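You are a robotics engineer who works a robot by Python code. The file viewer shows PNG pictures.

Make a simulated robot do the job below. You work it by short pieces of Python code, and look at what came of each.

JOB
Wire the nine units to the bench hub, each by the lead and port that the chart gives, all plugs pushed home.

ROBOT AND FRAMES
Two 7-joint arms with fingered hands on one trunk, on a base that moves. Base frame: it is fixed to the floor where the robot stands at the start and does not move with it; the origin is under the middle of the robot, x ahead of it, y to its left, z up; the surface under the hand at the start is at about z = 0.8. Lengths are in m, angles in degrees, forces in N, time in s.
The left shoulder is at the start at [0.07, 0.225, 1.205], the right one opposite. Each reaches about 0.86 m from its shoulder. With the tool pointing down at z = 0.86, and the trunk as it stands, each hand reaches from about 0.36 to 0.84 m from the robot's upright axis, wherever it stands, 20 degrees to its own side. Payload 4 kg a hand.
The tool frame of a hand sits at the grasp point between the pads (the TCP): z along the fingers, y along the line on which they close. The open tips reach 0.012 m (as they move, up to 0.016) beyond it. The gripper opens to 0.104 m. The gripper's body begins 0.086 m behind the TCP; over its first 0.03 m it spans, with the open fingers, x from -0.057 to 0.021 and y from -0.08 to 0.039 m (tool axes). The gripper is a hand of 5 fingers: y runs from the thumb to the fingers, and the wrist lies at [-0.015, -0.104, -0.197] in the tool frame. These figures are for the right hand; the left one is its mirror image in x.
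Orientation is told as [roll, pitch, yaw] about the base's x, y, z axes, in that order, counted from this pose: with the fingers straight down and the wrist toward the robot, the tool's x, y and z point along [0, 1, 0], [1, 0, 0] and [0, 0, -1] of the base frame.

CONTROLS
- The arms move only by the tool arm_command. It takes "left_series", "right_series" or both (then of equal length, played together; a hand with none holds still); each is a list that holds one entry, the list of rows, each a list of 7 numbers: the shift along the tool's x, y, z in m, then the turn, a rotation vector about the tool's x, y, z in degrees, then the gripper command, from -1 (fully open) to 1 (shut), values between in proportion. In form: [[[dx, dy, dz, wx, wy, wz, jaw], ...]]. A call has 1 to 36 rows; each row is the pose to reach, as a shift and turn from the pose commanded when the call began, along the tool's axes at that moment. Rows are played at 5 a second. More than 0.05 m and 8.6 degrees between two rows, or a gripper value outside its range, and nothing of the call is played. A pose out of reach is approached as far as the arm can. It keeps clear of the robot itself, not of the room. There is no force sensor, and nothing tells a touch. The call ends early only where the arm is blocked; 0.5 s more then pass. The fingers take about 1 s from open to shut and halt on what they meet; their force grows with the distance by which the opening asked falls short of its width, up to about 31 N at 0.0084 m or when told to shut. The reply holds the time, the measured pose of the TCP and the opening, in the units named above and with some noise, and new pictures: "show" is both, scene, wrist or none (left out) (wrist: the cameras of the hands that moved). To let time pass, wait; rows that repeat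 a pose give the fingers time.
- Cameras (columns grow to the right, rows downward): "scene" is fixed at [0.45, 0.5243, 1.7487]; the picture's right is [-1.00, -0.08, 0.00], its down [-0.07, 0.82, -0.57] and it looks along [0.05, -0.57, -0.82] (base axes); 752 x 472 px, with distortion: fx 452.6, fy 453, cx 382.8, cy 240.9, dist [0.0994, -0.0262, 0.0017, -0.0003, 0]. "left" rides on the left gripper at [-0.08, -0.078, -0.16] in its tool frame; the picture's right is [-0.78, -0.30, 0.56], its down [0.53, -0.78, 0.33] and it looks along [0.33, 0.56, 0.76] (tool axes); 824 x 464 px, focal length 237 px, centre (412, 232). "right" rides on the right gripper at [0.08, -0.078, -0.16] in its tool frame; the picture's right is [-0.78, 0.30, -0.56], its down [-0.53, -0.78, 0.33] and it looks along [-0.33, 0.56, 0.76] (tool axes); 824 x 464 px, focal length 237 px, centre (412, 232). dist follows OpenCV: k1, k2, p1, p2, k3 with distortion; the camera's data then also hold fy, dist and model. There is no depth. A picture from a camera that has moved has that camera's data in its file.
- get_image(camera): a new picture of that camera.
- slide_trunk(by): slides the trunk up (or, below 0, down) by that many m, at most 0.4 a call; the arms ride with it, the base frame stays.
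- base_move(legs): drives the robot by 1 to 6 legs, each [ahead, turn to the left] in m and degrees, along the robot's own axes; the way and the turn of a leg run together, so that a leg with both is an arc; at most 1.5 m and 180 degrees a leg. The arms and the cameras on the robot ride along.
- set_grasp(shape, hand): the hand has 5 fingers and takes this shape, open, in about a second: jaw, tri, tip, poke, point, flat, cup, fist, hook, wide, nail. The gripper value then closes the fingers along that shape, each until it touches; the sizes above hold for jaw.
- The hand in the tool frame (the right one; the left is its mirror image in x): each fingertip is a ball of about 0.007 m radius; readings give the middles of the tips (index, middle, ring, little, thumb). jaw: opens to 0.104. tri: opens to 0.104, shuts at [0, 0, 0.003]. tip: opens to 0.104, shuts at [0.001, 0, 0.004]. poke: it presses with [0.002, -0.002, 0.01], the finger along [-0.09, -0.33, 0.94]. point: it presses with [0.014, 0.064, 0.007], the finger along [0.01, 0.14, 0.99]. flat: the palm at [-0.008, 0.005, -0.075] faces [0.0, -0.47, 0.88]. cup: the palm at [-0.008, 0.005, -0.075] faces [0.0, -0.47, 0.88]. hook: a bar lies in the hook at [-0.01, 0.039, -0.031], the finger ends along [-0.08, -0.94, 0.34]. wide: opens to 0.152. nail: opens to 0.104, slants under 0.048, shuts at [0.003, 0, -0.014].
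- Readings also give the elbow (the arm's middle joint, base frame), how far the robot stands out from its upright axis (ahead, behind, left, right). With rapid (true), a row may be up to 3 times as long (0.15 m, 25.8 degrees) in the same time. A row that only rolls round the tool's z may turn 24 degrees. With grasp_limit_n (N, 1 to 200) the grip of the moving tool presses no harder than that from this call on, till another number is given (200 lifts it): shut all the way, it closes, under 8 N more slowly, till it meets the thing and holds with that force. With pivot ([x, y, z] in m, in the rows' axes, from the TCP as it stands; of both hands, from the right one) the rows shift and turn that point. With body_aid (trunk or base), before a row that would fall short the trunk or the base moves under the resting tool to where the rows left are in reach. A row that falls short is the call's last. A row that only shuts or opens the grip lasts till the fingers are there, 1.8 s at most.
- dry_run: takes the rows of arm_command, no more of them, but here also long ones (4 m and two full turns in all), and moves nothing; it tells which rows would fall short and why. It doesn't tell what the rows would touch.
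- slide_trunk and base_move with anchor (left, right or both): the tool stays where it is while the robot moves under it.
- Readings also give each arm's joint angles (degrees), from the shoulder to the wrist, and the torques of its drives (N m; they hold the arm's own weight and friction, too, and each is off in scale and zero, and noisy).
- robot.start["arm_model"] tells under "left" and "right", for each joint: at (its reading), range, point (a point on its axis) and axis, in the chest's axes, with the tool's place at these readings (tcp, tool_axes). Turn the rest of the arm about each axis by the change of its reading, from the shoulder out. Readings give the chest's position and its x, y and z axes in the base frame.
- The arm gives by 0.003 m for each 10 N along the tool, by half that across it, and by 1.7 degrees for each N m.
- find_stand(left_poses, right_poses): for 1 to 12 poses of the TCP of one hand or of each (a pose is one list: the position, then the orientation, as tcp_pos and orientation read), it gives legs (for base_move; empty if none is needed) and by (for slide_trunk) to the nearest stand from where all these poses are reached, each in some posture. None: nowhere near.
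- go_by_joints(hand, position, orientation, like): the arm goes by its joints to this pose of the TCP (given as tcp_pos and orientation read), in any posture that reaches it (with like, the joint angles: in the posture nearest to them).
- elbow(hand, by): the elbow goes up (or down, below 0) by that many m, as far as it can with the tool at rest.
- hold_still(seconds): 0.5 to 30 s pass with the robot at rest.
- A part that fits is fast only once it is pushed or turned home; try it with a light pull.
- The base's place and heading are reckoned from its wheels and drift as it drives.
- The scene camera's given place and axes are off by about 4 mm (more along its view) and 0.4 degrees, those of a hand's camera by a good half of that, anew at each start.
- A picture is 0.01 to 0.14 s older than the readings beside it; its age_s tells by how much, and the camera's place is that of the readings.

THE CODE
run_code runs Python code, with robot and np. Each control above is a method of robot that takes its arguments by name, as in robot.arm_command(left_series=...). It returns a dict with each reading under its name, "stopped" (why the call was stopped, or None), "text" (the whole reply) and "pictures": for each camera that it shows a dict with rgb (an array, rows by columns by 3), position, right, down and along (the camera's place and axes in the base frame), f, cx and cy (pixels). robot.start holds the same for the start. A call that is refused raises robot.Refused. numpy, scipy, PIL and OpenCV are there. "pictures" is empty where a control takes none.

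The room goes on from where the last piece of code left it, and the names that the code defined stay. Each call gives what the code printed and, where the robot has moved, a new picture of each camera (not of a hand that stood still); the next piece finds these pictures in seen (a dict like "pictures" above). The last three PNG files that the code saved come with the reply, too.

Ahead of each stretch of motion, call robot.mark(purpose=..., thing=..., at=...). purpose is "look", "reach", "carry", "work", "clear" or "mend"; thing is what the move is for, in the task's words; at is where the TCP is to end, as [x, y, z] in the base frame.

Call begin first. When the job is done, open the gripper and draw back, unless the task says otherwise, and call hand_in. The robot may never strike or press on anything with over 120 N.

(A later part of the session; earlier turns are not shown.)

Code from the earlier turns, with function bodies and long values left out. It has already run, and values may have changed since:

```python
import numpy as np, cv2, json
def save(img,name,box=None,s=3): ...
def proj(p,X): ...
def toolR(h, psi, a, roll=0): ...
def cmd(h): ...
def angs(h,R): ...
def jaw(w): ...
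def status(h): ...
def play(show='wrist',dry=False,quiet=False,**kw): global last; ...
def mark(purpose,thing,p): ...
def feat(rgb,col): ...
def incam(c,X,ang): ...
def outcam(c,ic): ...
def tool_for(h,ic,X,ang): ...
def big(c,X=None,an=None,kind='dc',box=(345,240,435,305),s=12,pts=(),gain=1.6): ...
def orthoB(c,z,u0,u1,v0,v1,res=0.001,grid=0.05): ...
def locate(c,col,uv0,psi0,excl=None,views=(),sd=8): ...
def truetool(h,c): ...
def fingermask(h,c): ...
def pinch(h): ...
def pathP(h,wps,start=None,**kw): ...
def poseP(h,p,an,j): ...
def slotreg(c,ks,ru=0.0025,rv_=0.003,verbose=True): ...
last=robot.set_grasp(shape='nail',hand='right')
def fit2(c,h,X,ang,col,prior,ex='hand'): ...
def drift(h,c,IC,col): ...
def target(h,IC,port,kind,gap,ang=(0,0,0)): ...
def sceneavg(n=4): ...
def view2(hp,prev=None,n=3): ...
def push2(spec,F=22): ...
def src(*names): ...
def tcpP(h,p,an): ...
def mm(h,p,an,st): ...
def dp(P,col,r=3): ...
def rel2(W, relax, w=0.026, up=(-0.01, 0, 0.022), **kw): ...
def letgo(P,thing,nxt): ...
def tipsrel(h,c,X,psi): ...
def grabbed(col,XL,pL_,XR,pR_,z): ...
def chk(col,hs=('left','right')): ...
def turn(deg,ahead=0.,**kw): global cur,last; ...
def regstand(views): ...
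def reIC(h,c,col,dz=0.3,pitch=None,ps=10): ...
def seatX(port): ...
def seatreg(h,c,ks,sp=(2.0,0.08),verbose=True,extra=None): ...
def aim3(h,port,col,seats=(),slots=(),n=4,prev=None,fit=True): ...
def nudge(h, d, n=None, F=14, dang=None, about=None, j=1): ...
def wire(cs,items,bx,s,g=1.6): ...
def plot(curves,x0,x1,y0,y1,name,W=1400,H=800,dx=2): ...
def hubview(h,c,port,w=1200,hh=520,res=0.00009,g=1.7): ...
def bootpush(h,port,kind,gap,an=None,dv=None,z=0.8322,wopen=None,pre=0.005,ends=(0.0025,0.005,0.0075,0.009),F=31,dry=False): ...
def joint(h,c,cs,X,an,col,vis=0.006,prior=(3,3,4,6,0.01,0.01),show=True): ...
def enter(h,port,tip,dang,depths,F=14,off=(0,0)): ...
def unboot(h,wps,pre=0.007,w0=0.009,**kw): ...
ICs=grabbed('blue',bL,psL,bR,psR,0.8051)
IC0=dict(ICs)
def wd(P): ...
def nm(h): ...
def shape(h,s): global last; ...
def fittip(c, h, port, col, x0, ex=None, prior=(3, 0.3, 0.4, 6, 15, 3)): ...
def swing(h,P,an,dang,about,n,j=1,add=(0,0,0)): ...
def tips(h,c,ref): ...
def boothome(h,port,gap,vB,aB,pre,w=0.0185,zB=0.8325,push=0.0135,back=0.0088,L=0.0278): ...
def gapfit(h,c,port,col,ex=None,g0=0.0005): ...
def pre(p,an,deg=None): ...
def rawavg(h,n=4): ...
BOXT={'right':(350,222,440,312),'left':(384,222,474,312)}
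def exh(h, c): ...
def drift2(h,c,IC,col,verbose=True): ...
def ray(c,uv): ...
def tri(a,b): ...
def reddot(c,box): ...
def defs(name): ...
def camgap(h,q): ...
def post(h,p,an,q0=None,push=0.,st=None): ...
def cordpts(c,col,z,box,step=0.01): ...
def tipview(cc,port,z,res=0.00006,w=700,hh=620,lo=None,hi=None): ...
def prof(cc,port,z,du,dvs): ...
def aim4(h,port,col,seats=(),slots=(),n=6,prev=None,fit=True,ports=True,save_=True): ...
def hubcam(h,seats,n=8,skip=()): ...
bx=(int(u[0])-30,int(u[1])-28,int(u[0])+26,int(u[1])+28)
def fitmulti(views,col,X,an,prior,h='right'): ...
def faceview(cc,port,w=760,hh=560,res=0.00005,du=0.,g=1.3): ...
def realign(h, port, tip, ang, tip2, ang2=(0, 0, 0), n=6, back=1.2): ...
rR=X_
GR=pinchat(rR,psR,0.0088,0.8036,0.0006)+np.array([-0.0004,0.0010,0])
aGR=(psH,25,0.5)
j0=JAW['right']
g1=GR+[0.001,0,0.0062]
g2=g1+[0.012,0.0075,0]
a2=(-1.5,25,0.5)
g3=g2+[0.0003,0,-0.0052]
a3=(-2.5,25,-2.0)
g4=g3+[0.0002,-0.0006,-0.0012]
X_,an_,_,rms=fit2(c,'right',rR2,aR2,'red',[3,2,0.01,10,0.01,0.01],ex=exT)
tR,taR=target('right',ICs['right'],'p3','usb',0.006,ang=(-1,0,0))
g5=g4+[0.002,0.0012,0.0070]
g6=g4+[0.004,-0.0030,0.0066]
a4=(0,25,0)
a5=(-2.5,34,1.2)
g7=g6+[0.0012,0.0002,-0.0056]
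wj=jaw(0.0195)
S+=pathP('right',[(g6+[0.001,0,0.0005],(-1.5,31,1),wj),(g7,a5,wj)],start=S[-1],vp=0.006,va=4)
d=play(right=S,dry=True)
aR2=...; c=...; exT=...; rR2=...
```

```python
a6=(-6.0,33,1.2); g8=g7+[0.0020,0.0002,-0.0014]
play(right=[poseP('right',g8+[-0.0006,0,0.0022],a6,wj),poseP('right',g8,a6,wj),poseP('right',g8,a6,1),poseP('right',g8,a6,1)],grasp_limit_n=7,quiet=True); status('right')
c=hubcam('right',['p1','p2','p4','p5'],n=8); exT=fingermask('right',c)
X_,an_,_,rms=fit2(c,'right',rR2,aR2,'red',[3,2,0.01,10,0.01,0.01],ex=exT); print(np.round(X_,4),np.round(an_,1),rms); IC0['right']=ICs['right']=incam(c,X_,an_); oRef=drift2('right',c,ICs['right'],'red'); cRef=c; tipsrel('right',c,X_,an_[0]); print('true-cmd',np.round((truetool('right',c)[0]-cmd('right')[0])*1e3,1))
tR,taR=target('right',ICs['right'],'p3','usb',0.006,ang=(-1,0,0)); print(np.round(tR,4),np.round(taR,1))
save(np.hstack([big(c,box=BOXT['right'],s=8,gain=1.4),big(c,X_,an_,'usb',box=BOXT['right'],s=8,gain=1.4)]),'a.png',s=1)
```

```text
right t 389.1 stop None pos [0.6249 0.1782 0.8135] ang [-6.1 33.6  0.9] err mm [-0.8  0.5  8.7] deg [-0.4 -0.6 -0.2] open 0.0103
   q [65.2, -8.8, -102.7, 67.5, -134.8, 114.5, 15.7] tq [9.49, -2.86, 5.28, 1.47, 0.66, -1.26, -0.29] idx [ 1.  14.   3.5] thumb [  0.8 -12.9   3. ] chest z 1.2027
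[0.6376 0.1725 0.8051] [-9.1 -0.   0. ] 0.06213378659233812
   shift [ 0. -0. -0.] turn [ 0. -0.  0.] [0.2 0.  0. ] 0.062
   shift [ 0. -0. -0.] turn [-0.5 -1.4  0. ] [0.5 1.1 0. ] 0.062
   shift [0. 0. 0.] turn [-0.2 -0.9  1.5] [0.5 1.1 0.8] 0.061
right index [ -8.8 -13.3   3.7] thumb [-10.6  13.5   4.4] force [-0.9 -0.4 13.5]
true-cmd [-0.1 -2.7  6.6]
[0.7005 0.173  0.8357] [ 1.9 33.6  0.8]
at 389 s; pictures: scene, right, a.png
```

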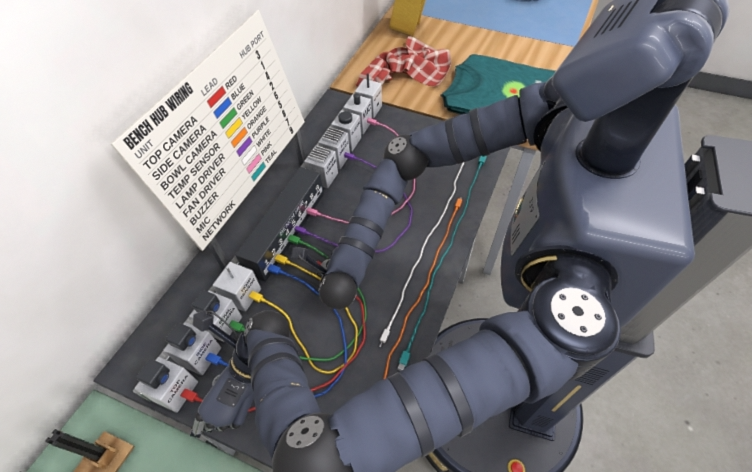

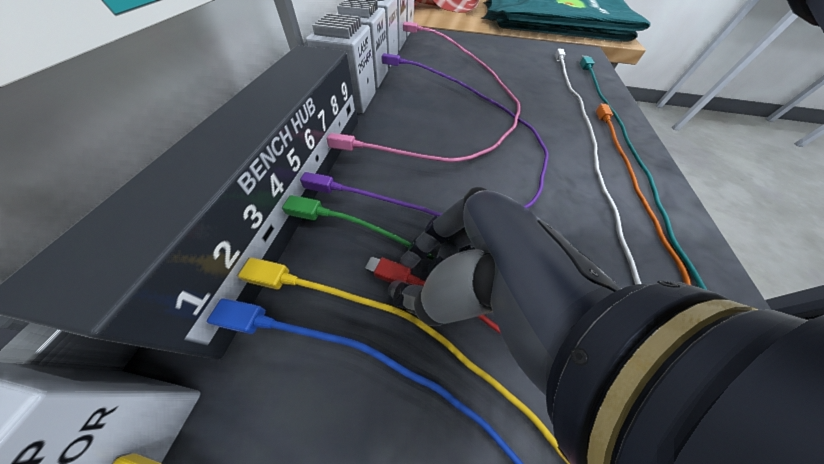

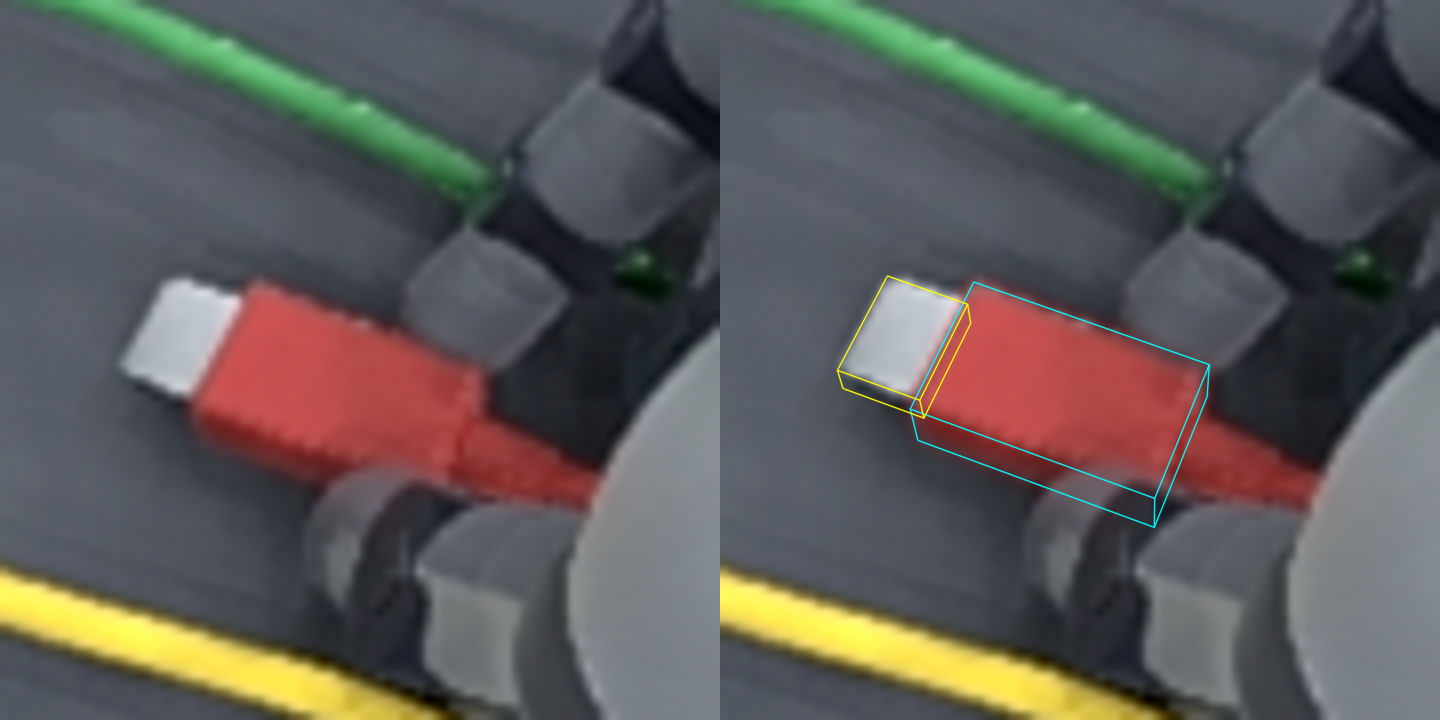

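```python
def cordline(c,col,us,v0,z,w=0.02):
    out=[]
    for u in us:
        vs=np.arange(v0-w,v0+w,0.0002); uv=proj(c,np.c_[np.full(len(vs),u),vs,np.full(len(vs),z)])-0.5
        f=feat(cv2.remap(c['rgb'],uv[None,:,0].astype(np.float32),uv[None,:,1].astype(np.float32),cv2.INTER_CUBIC)[0],col); j=f.argmax()
        wgt=np.clip(f-0.5*(f.max()+np.median(f)),0,None)*(abs(vs-vs[j])<0.006); out.append((round(u,3),round(float((wgt*vs).sum()/max(wgt.sum(),1e-6)),4),int(f.max())))
    return out
print(cordline(c,'green',[0.64,0.65,0.66,0.67],0.138,0.805,0.015)); cs=sceneavg(8); print(cordline(cs,'green',[0.64,0.65,0.66,0.67],0.138,0.805,0.015))
Xc=np.array([0.6115,0.1487,0.8091]); pt,at=tool_for('right',ICs['right'],Xc,(-12,0,0)); pc=pt+toolR('right',*at)@nm('right')+[0,0.0015,-0.0008]; at=tuple(at); print(np.round(pc,4),np.round(at,1))
S=pathP('right',[(g8+[-0.001,-0.001,0.016],a6,1),(pc+[0.003,0.003,0.008],at,1),(pc,at,1)],vp=0.008,va=4)
d=play(right=S,dry=True); print(post('right',pc,at),post('right',pc,at,push=0.3))
```

```text
[(0.64, 0.1389, 39), (0.65, 0.1359, 46), (0.66, 0.1329, 49), (0.67, 0.1303, 49)]
[(0.64, 0.1407, 14), (0.65, 0.1384, 26), (0.66, 0.1359, 23), (0.67, 0.1333, 25)]
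[0.6032 0.1527 0.8128] [-9.1 33.6  0.8]
9 rows: every row is in reach
right fingertips at the last pose, as now bent (base frame): [[0.614, -0.06, 0.813], [0.59, -0.028, 0.851], [0.575, -0.017, 0.849], [0.564, -0.01, 0.848], [0.626, -0.036, 0.814]]
([69, -6, -108, 76, -125, 115, 26], np.float64(0.0003), 'marg', 0.0, 'camgap', 0.093, 'elbow z', np.float64(1.081)) ([81, -12, -123, 76, -106, 103, 32], np.float64(0.0002), 'marg', 11.2, 'camgap', 0.092, 'elbow z', np.float64(1.14))
at 389 s; pictures: scene
```

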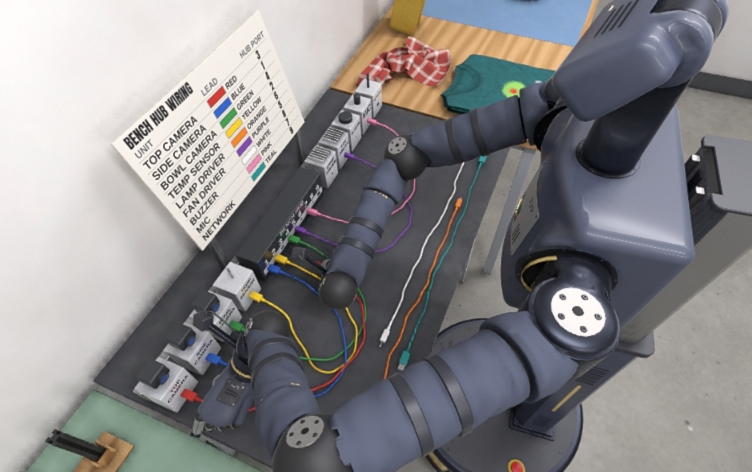

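```python
mark('mend','red lead',S[-1][0]); play(right=S,grasp_limit_n=7,quiet=True); status('right')
c=hubcam('right',['p1','p2','p4','p5'],n=8); o=drift2('right',c,ICs['right'],'red'); Xp,ap=outcam(c,ICs['right']); print('pred',np.round(Xp,4),np.round(ap,1),'fit',np.round(o[0][0],4),np.round(o[0][1],1)); tipsrel('right',c,Xp,ap[0]); print('true-cmd',np.round((truetool('right',c)[0]-cmd('right')[0])*1e3,1))
print(cordline(c,'green',[0.64,0.645,0.65,0.66,0.67],0.138,0.805,0.015))
save(np.hstack([big(c,Xp,ap,'usb',box=(320,200,450,330),s=6,gain=1.4),orthoB(c,0.804,0.53,0.686,0.09,0.21,res=0.0002)[:780]]),'a.png',s=1)
```

```text
right t 391.4 stop None pos [0.6004 0.1526 0.8161] ang [-8.9 33.8  0.6] err mm [ 0.8 -0.7  1.5] deg [-0.3 -0.2  0.1] open 0.0101
   q [70.1, -6.2, -108.8, 76.7, -123.5, 115.2, 26.7] tq [13.81, -2.96, 8.18, 1.37, -0.35, 0.66, -0.09] idx [ 1.  14.   3.5] thumb [  0.3 -13.1   4. ] chest z 1.2011
   shift [-0.3  0.7 -0. ] turn [ 4.2 -0.   0. ] [0.2 0.  0. ] 0.064
   shift [-0.3  0.7 -0. ] turn [ 3.8 -1.  -0. ] [0.4 1.  0. ] 0.063
   shift [-0.3  0.7 -0. ] turn [ 3.8 -1.  -0.2] [0.5 1.1 0.9] 0.063
pred [0.6117 0.1477 0.8092] [-11.9   0.1  -0.3] fit [0.6115 0.1484 0.8092] [-7.7  0.1 -0.3]
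right index [ -8.8 -13.3   3.8] thumb [-10.5  13.8   3.2] force [0.5 1.8 1.1]
true-cmd [ 0.2 -2.5  0.9]
[(0.64, 0.1329, 42), (0.645, 0.1323, 43), (0.65, 0.1318, 48), (0.66, 0.1309, 49), (0.67, 0.13, 49)]
at 391 s; pictures: scene, right, a.png
```

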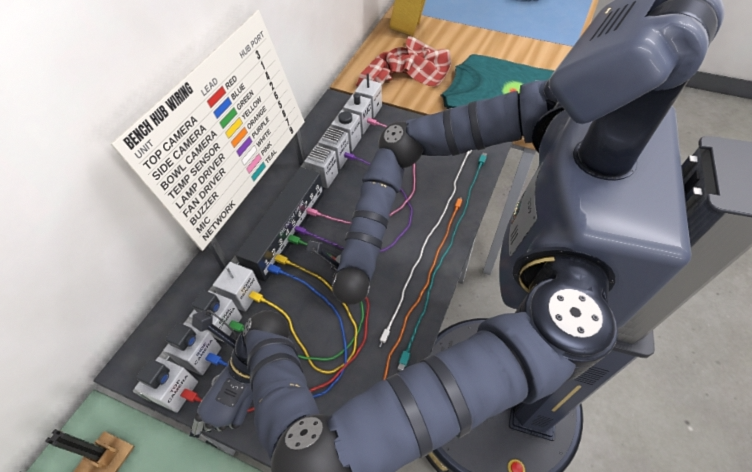

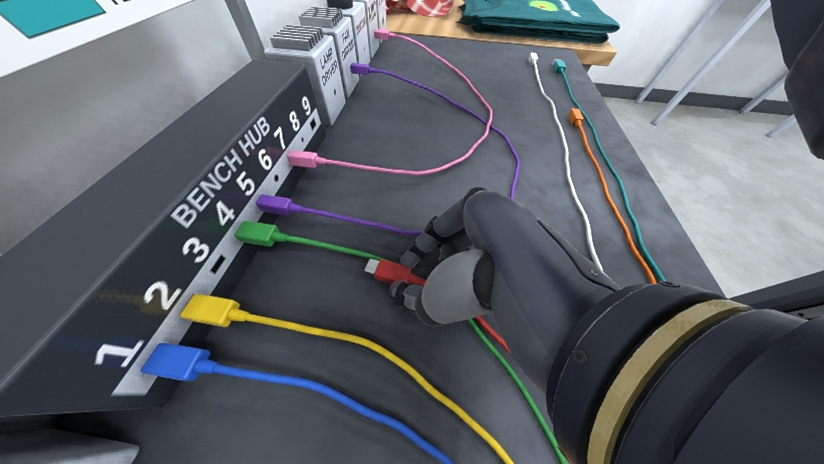

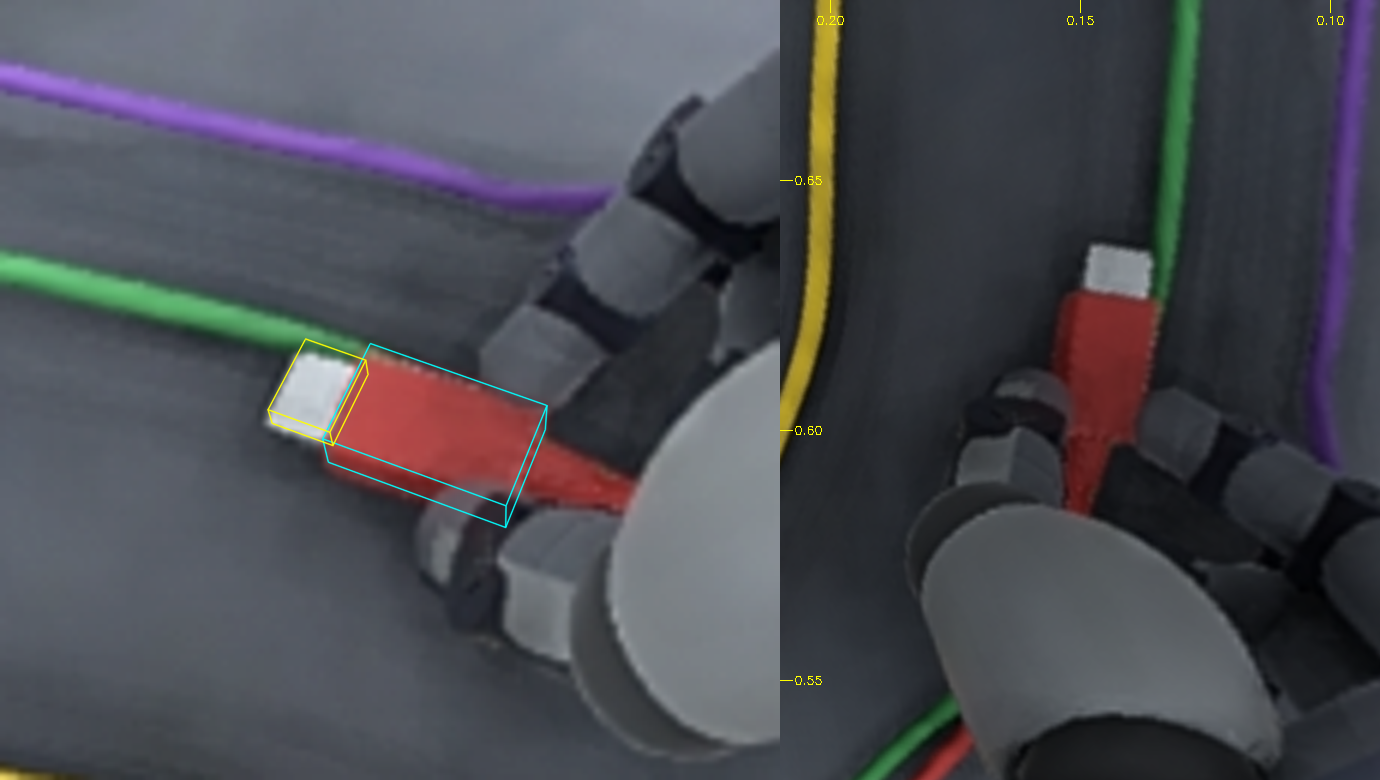

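```python
ICs['right']=incam(c,*o[0]); oRef=drift2('right',c,ICs['right'],'red'); cRef2=c
tR,taR=target('right',ICs['right'],'p3','usb',0.006,ang=(-1,0,0)); tR=tR+[-0.0003,0.0015,-0.0007]; print(np.round(tR,4),np.round(taR,1))
pr=pinch('right'); aR=np.array(angs('right',cmd('right')[1]))
S=pathP('right',[(pr+[0.008,0.006,0.014],aR+[2,0,0],1),((0.655,0.172,0.840),taR,1),(tR+[-0.012,0,0.002],taR,1),(tR,taR,1)],vp=0.013,va=4)
d=play(right=S,dry=True)
mark('carry','red lead, hub port 3',S[-1][0]); play(right=S,grasp_limit_n=8,quiet=True); TQ0=last; status('right')
c,o,pv=aim4('right','p3','red',seats=['p1','p2','p4','p5'],n=10); slotreg(c,['p3'])
cs=sceneavg(20); csr=slotreg(cs,['p3'])
save(np.hstack([big(cRef2,box=(352,240,432,312),s=9,gain=1.4),big(c,box=(352,240,432,312),s=9,gain=1.4)]),'b.png',s=1)
save(np.hstack([faceview(c,'p3'),big(cs,box=bx,s=10,gain=1.4)]),'s.png',s=1)
```

```text
shift [-0.  0. -0.] turn [-0. -0.  0.] [0.2 0.  0. ] 0.064
   shift [ 0. -0. -0.] turn [-0.4 -0.9 -0. ] [0.4 1.  0. ] 0.063
   shift [ 0. -0. -0.] turn [-0.4 -1.  -0.1] [0.5 1.1 0.9] 0.063
[0.7006 0.1744 0.835 ] [-2.3 33.5  0.8]
11 rows: every row is in reach
right fingertips at the last pose, as now bent (base frame): [[0.715, -0.071, 0.835], [0.684, -0.042, 0.879], [0.667, -0.034, 0.875], [0.656, -0.027, 0.874], [0.723, -0.046, 0.836]]
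right t 393.9 stop None pos [0.6985 0.175  0.8378] ang [-2.1 33.7  0.8] err mm [1.6 0.5 1. ] deg [-0.  -0.2  0.1] open 0.01
   q [70.7, -8.2, -102.3, 60.1, -135.5, 107.6, 3.9] tq [15.55, -3.06, 7.09, 1.75, -0.99, 0.49, -0.03] idx [ 1.  14.   3.5] thumb [ -0.1 -11.7   3.3] chest z 1.2024
right pred tip [-5.6  0.8 -0.2] [-0.9  0.1  0. ] ['p3', 'p6', 'p8', 'p9', 'LAMP']
right tips [[-38.2, -12.0, 3.5], [-38.3, 13.7, 3.4]] true-cmd [ 0.7 -0.4  0.4] open 0.01 force [0. 0. 0.]
   shift [ 0.1 -0.4 -0. ] turn [-0.5  0.   0. ] [0.3 0.  0. ] 0.049
   shift [ 0.1 -0.4 -0.1] turn [-0.3  0.6  0. ] [0.5 1.2 0. ] 0.049
   shift [ 0.1 -0.4 -0. ] turn [-0.   1.4  3.4] [0.5 1.1 0.8] 0.047
   tip [-5.5  0.2 -0.2] [-1.4  0.1  0. ]
   tip [-5.5  0.2 -0.1] [-1.3  0.7  0. ]
slots {'p3': (np.float64(0.2), np.float64(-0.3), 66)} -> [ 0.2 -0.3  0. ]
slots {'p3': (np.float64(2.5), np.float64(-3.0), 29)} -> [ 2.5 -3.   0. ]
at 394 s; pictures: scene, right, a.png, b.png, s.png
```

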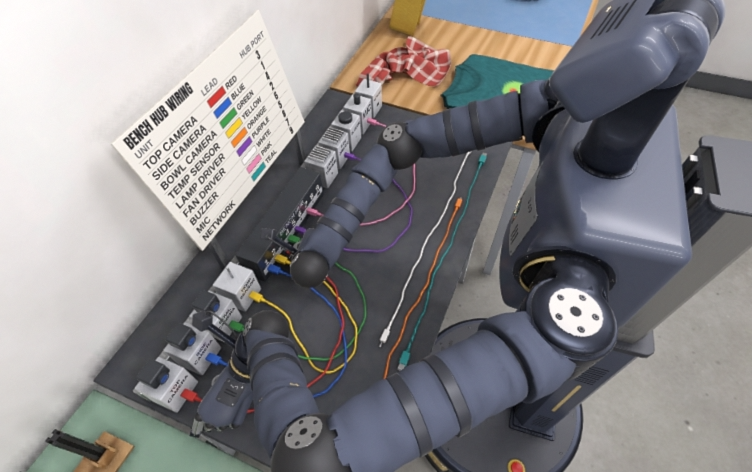

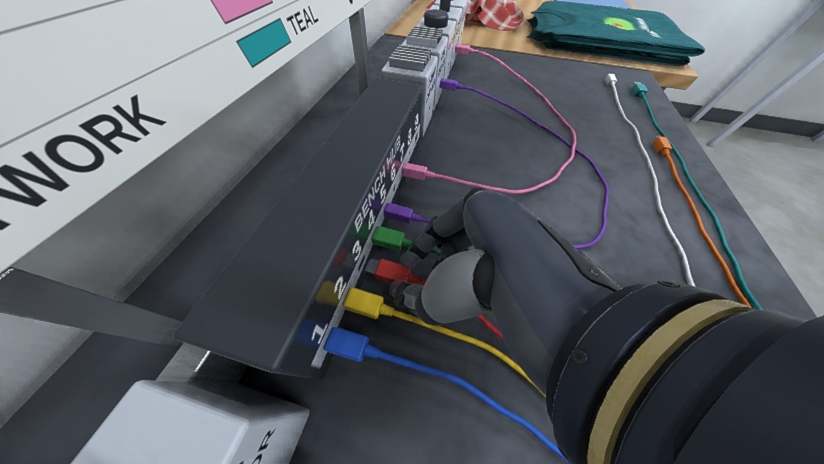

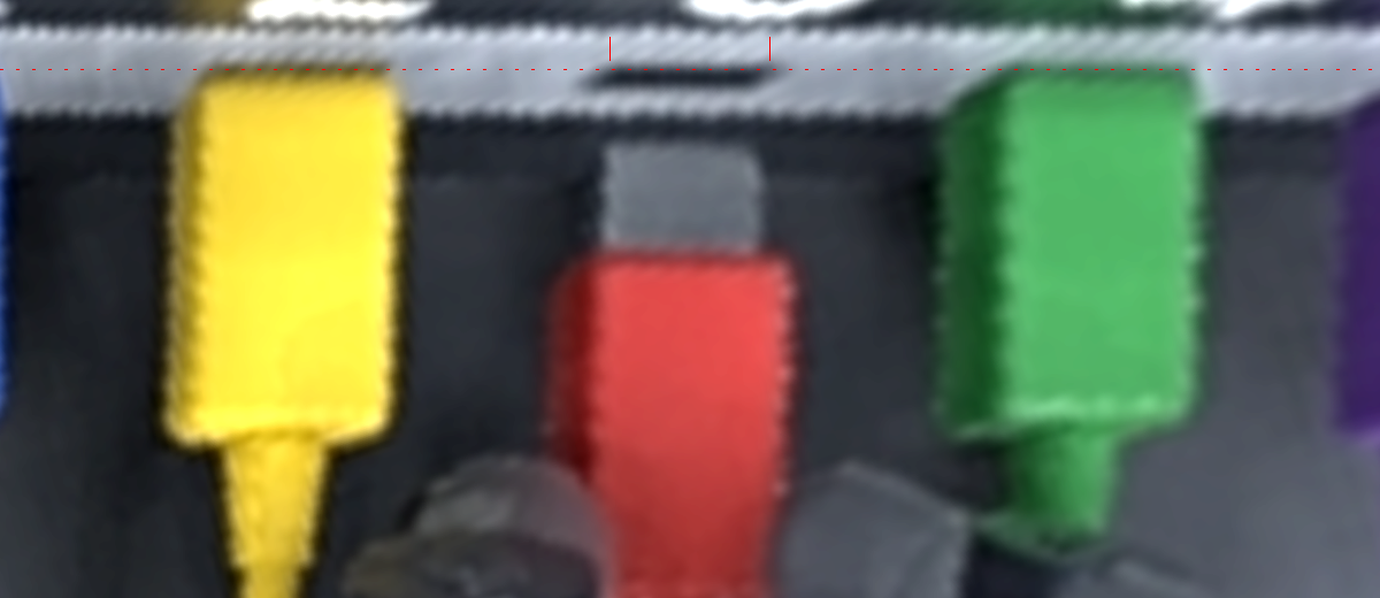

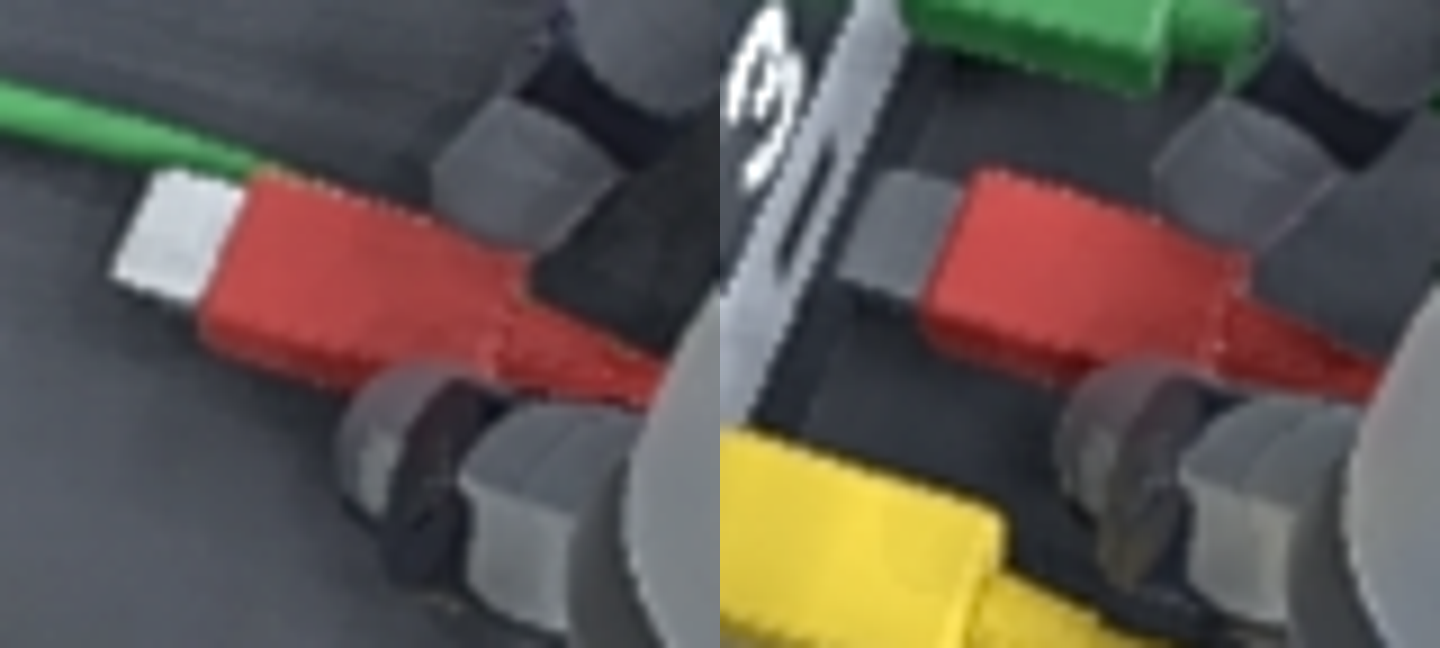

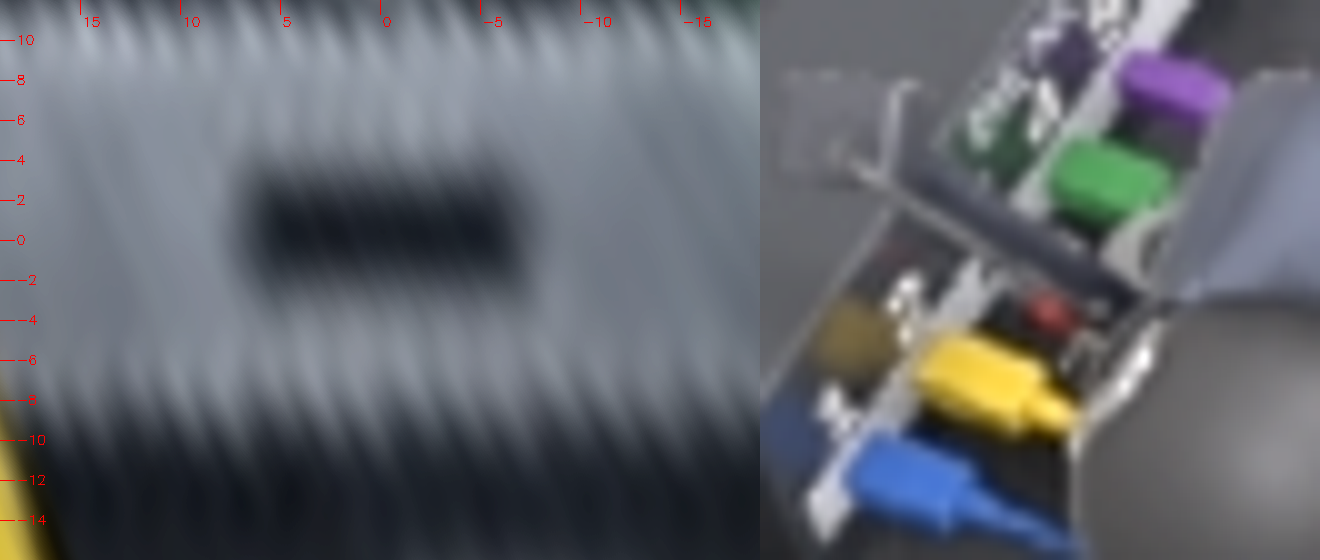

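```python
mark('work','red lead, hub port 3',cmd('right')[0]+[0.014,0,0])
enter('right','p3',(-5.5,0.5,-0.2),(0.2,0,0),(-3.8,-2.0,-0.3,1.2,2.4),off=(-0.1,0.1),F=10)
c,o,pv=aim4('right','p3','red',seats=['p1','p2','p4','p5'],n=10,prev=pv,ports=False); status('right')
save(np.hstack([big(cRef2,box=(352,240,432,312),s=9,gain=1.4),big(c,box=(352,240,432,312),s=9,gain=1.4)]),'b.png',s=1)
```

```text
right pred tip [ 1.5 -0.8 -0.4] [-0.9  0.1 -0. ] ['p6', 'p8', 'p9', 'LAMP']
right tips [[-30.7, -13.6, 0.9], [-32.1, 11.9, 2.5]] true-cmd [-0.1 -1.3 -0.1] open 0.0085 force [-4.1 -0.1  0.4]
   shift [-1.1 -0.1 -0. ] turn [-1.6  0.   0. ] [0.3 0.  0. ] 0.054
   shift [-1.1 -0.2 -0.1] turn [-1.6  0.1  0. ] [0.5 1.2 0. ] 0.054
   shift [-1.2 -0.1  0.1] turn [-1.1  1.4  4.3] [0.5 1.  0.8] 0.051
   tip [ 0.4 -1.6 -0.4] [-2.5  0.1 -0. ]
   tip [ 0.4 -1.6 -0.4] [-2.5  0.2 -0. ]
right t 395.4 stop None pos [0.7041 0.1729 0.8376] ang [-2.1 33.7  0.8] err mm [-0.8 -0.8  0.5] deg [-0.  -0.2 -0.1] open 0.0085
   q [71.0, -8.4, -102.4, 58.6, -135.4, 106.6, 2.8] tq [17.28, -2.25, 7.13, 0.54, -1.64, 0.21, -0.01] idx [ 0.  14.   5.7] thumb [ -1.2 -11.5   3.4] chest z 1.2019
at 395 s; pictures: scene, right, a.png, b.png
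```

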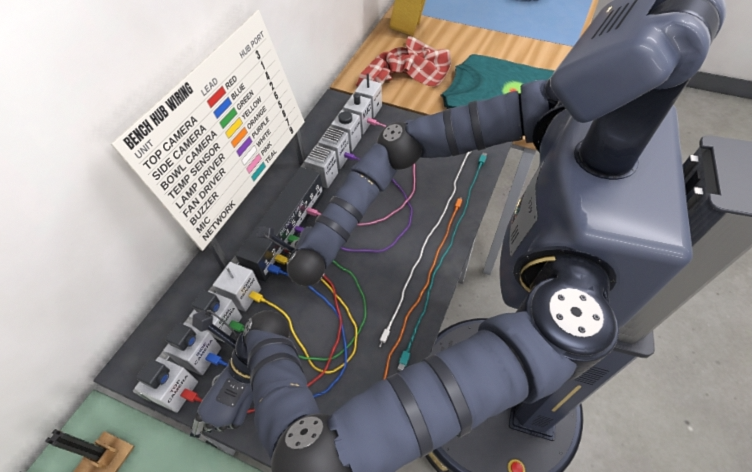

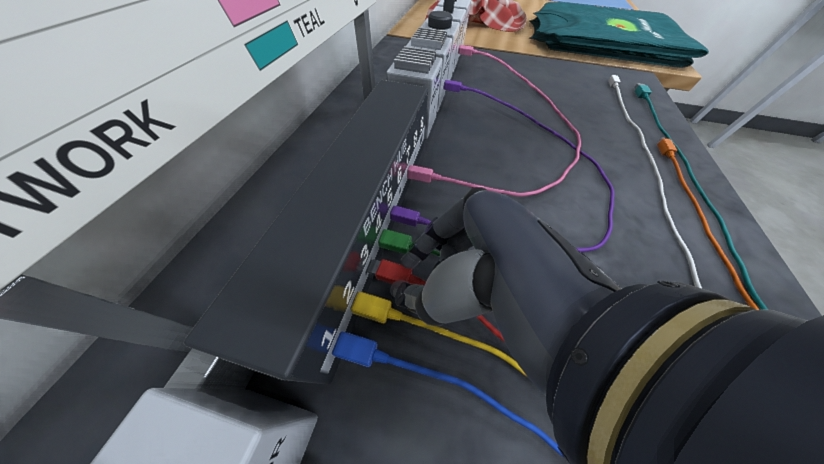

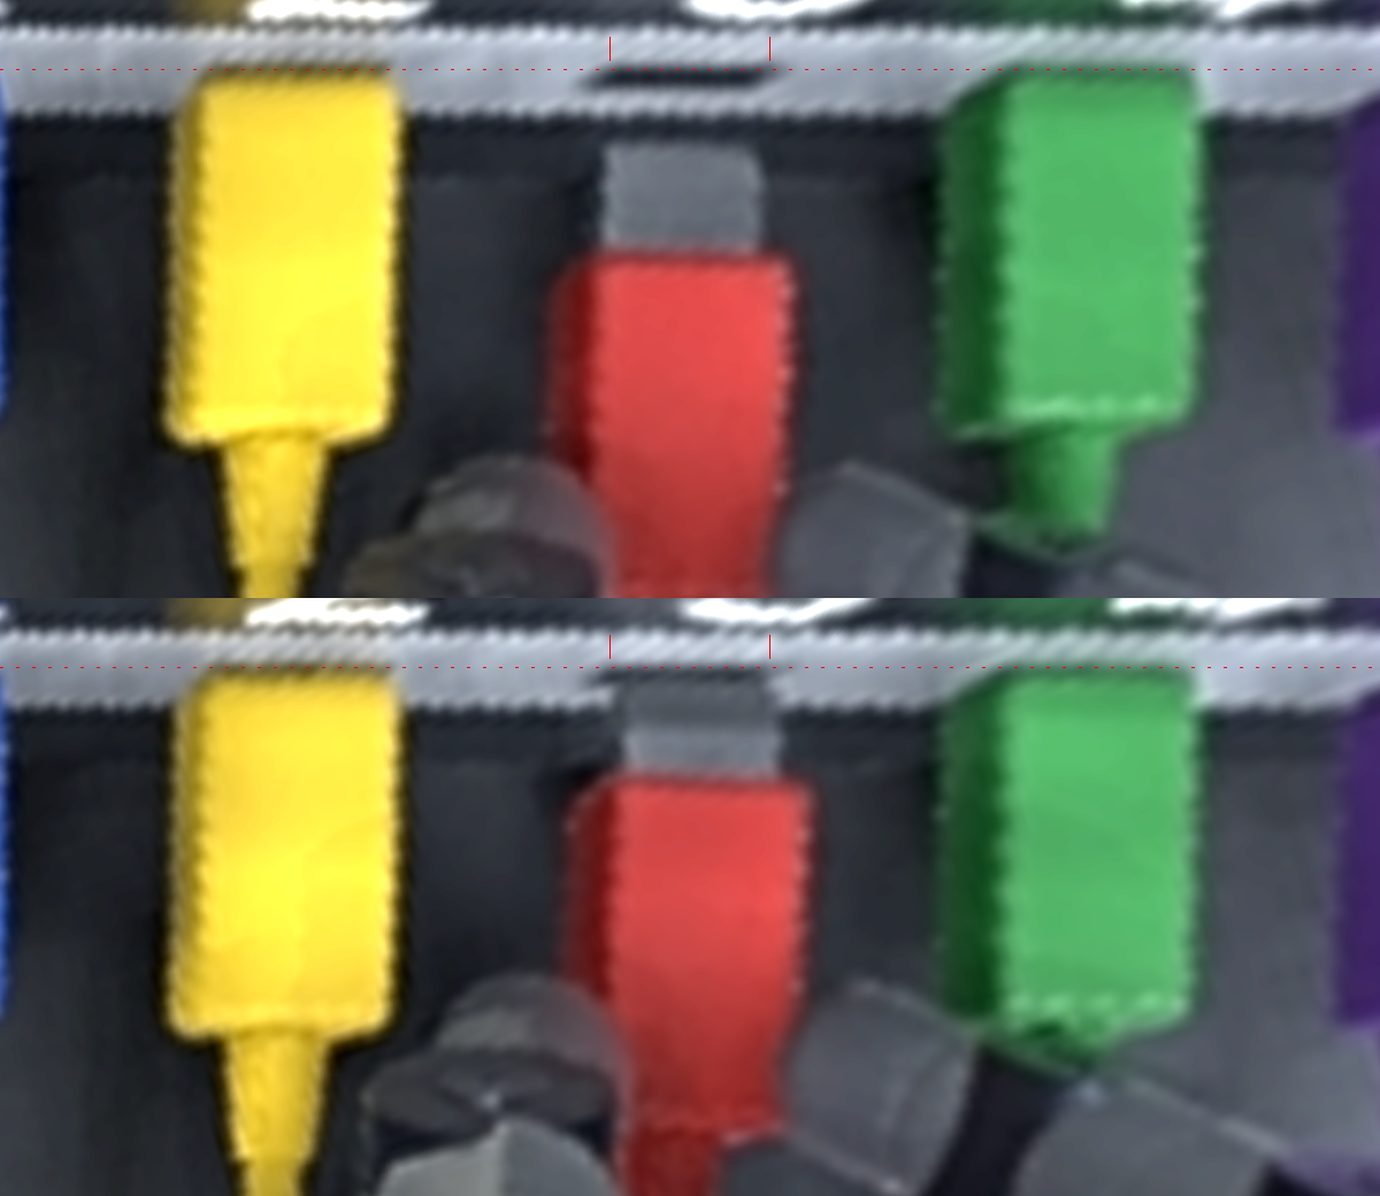

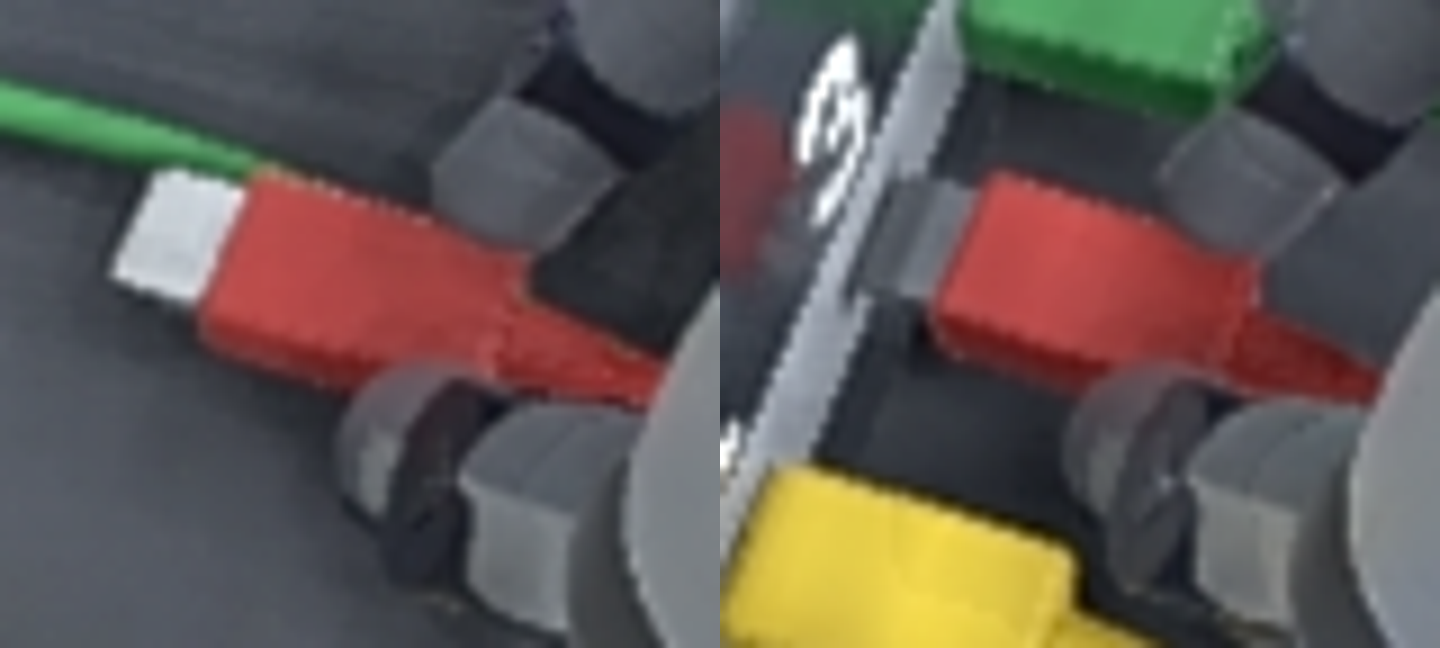

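```python
p0,R0=cmd('right')
play(right=[(p0+[-0.0022,0.0002,0.0002],R0,1),(p0+[-0.0032,0.0012,0.0008],R0,1)],grasp_limit_n=10,quiet=True)
c,o,pv=aim4('right','p3','red',seats=['p1','p2','p4','p5'],n=10,prev=pv,ports=False); status('right')
save(np.hstack([big(cRef2,box=(352,240,432,312),s=9,gain=1.4),big(c,box=(352,240,432,312),s=9,gain=1.4)]),'b.png',s=1)
cs=sceneavg(20); save(np.hstack([big(cs,box=bx,s=11,gain=1.4),wire(cs,[(*o[0],'usb'),(seatX('p2'),(0,0,0),'usb'),(seatX('p4'),(0,0,0),'usb')],bx,11,g=1.4)]),'s.png',s=1)
```

```text
right pred tip [-0.2  0.9  0.9] [-0.9  0.2  0.1] ['p6', 'p8', 'p9', 'LAMP']
right tips [[-32.4, -11.9, 2.1], [-33.1, 13.5, 4.9]] true-cmd [ 1.4 -0.7  0.3] open 0.0077 force [ 0.5  0.1 -0.3]
   shift [-0.4 -0.2 -0. ] turn [-1.2  0.   0. ] [0.3 0.  0. ] 0.057
   shift [-0.4 -0.3 -0.1] turn [-0.8  1.2  0. ] [0.5 1.2 0. ] 0.056
   shift [-0.4 -0.2  0.1] turn [-0.2  2.5  5.5] [0.4 1.  0.7] 0.051
   tip [-0.6  0.2  0.9] [-2.   0.2  0.1]
   tip [-0.5  0.4  1.3] [-1.7  1.4  0.1]
right t 396.1 stop None pos [0.7016 0.1746 0.8396] ang [-2.1 33.8  0.8] err mm [-0.  -0.4  1.7] deg [-0.  -0.3 -0.1] open 0.0077
   q [71.1, -8.6, -102.4, 58.9, -135.4, 106.9, 3.1] tq [15.93, -3.52, 7.35, 1.44, -0.81, 0.56, -0.03] idx [ 0.  14.   5.7] thumb [  0.  -11.4   2.8] chest z 1.2019
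at 396 s; pictures: scene, a.png, b.png, s.png
```

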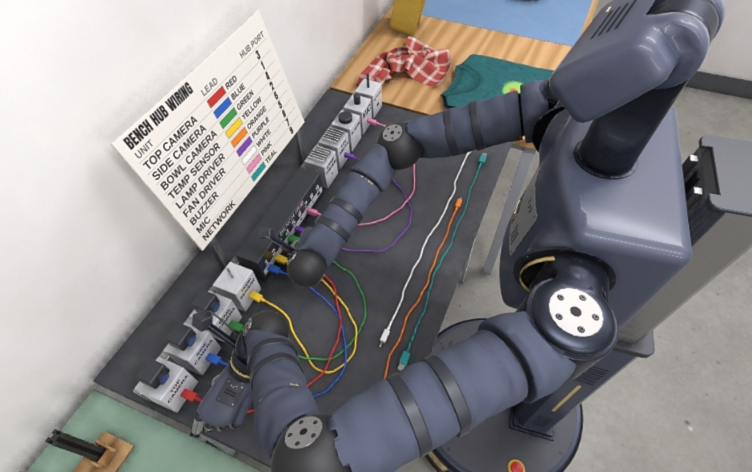

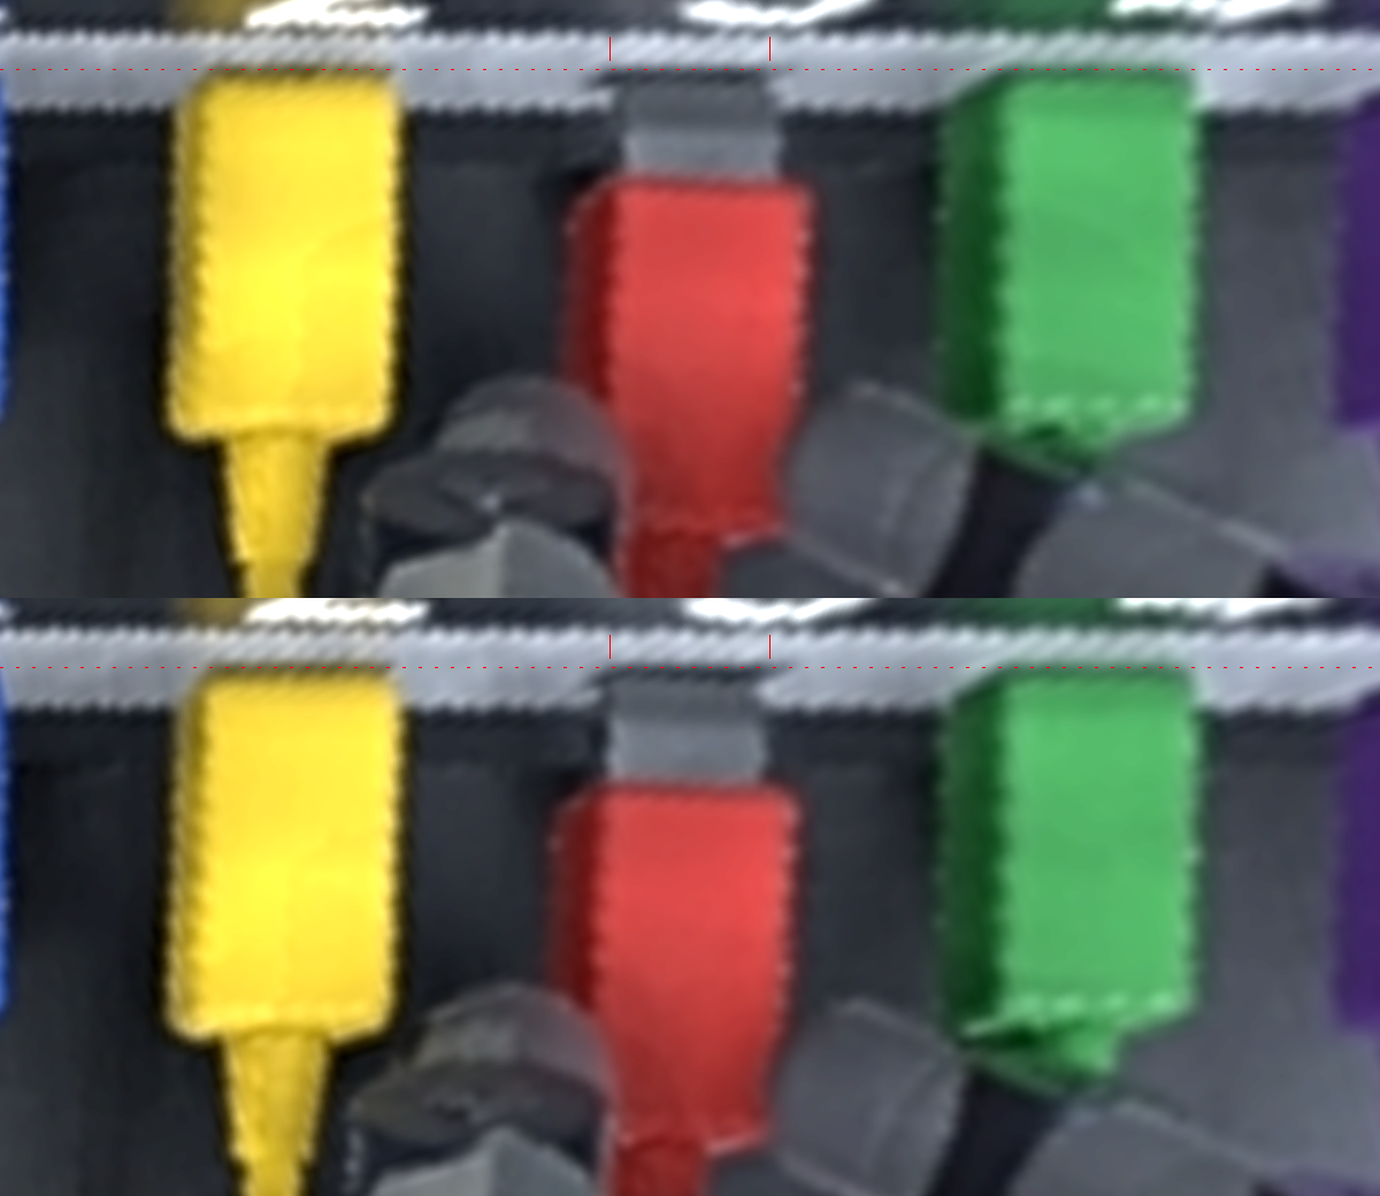

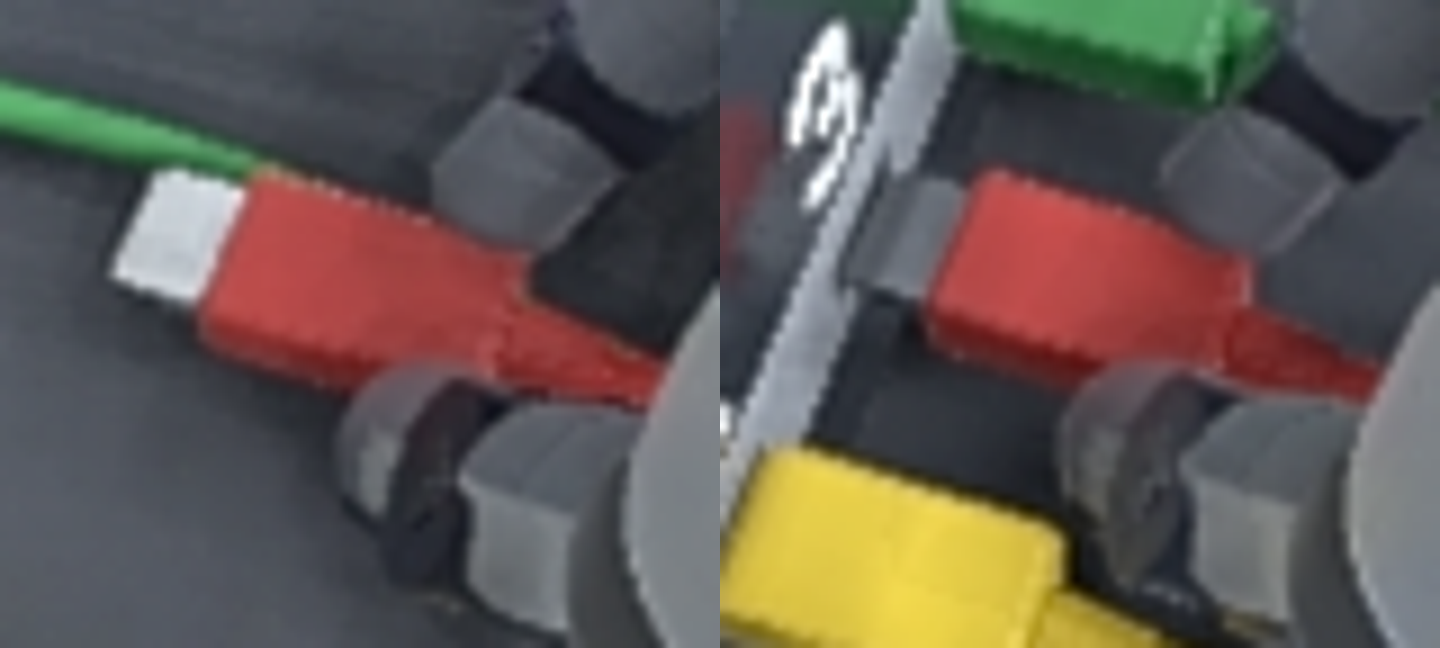

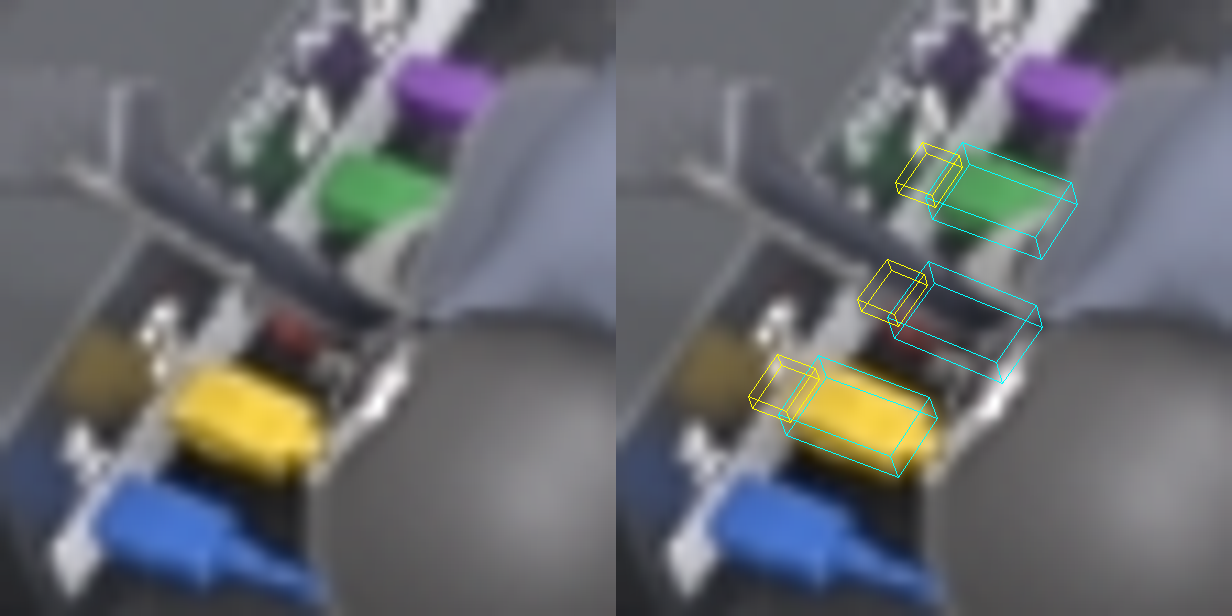

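```python
enter('right','p3',(-0.6,0.0,0.0),(0.7,0,0),(0.6,2.0,3.4,4.6),off=(0.2,0.0),F=10)
c,o,pv=aim4('right','p3','red',seats=['p1','p2','p4','p5'],n=10,prev=pv,ports=False); status('right')
save(np.hstack([big(cRef2,box=(352,240,432,312),s=9,gain=1.4),big(c,box=(352,240,432,312),s=9,gain=1.4)]),'b.png',s=1)
```

```text
right pred tip [3.  0.5 2.2] [-0.1  0.1  0.1] ['p6', 'p8', 'p9', 'LAMP']
right tips [[-30.1, -12.7, 6.1], [-30.6, 13.0, 5.6]] true-cmd [-0.6 -1.4  1.7] open 0.0094 force [-3.6  0.  -0.2]
   shift [-1.5 -0.1 -0. ] turn [1.5 0.  0. ] [0.3 0.  0. ] 0.048
   shift [-1.5 -0.1 -0.1] turn [1.6 0.6 0. ] [0.5 1.1 0. ] 0.048
   shift [-1.5 -0.   0. ] turn [1.9 1.1 2.5] [0.5 1.  0.7] 0.047
   tip [1.5 1.1 2.2] [1.4 0.1 0.1]
   tip [1.5 1.1 2.4] [1.6 0.7 0.1]
right t 397.4 stop None pos [0.7052 0.1735 0.8411] ang [-1.3 33.6  1. ] err mm [-1.7 -1.2  3.2] deg [ 0.2 -0.1  0. ] open 0.0094
   q [71.4, -8.1, -102.6, 59.2, -135.4, 106.2, 2.3] tq [17.29, -1.54, 7.23, 1.03, -1.61, 0.3, 0.04] idx [ 0.6 14.   2.9] thumb [ -0.8 -11.7   3.1] chest z 1.2019
at 397 s; pictures: scene, a.png, b.png
```

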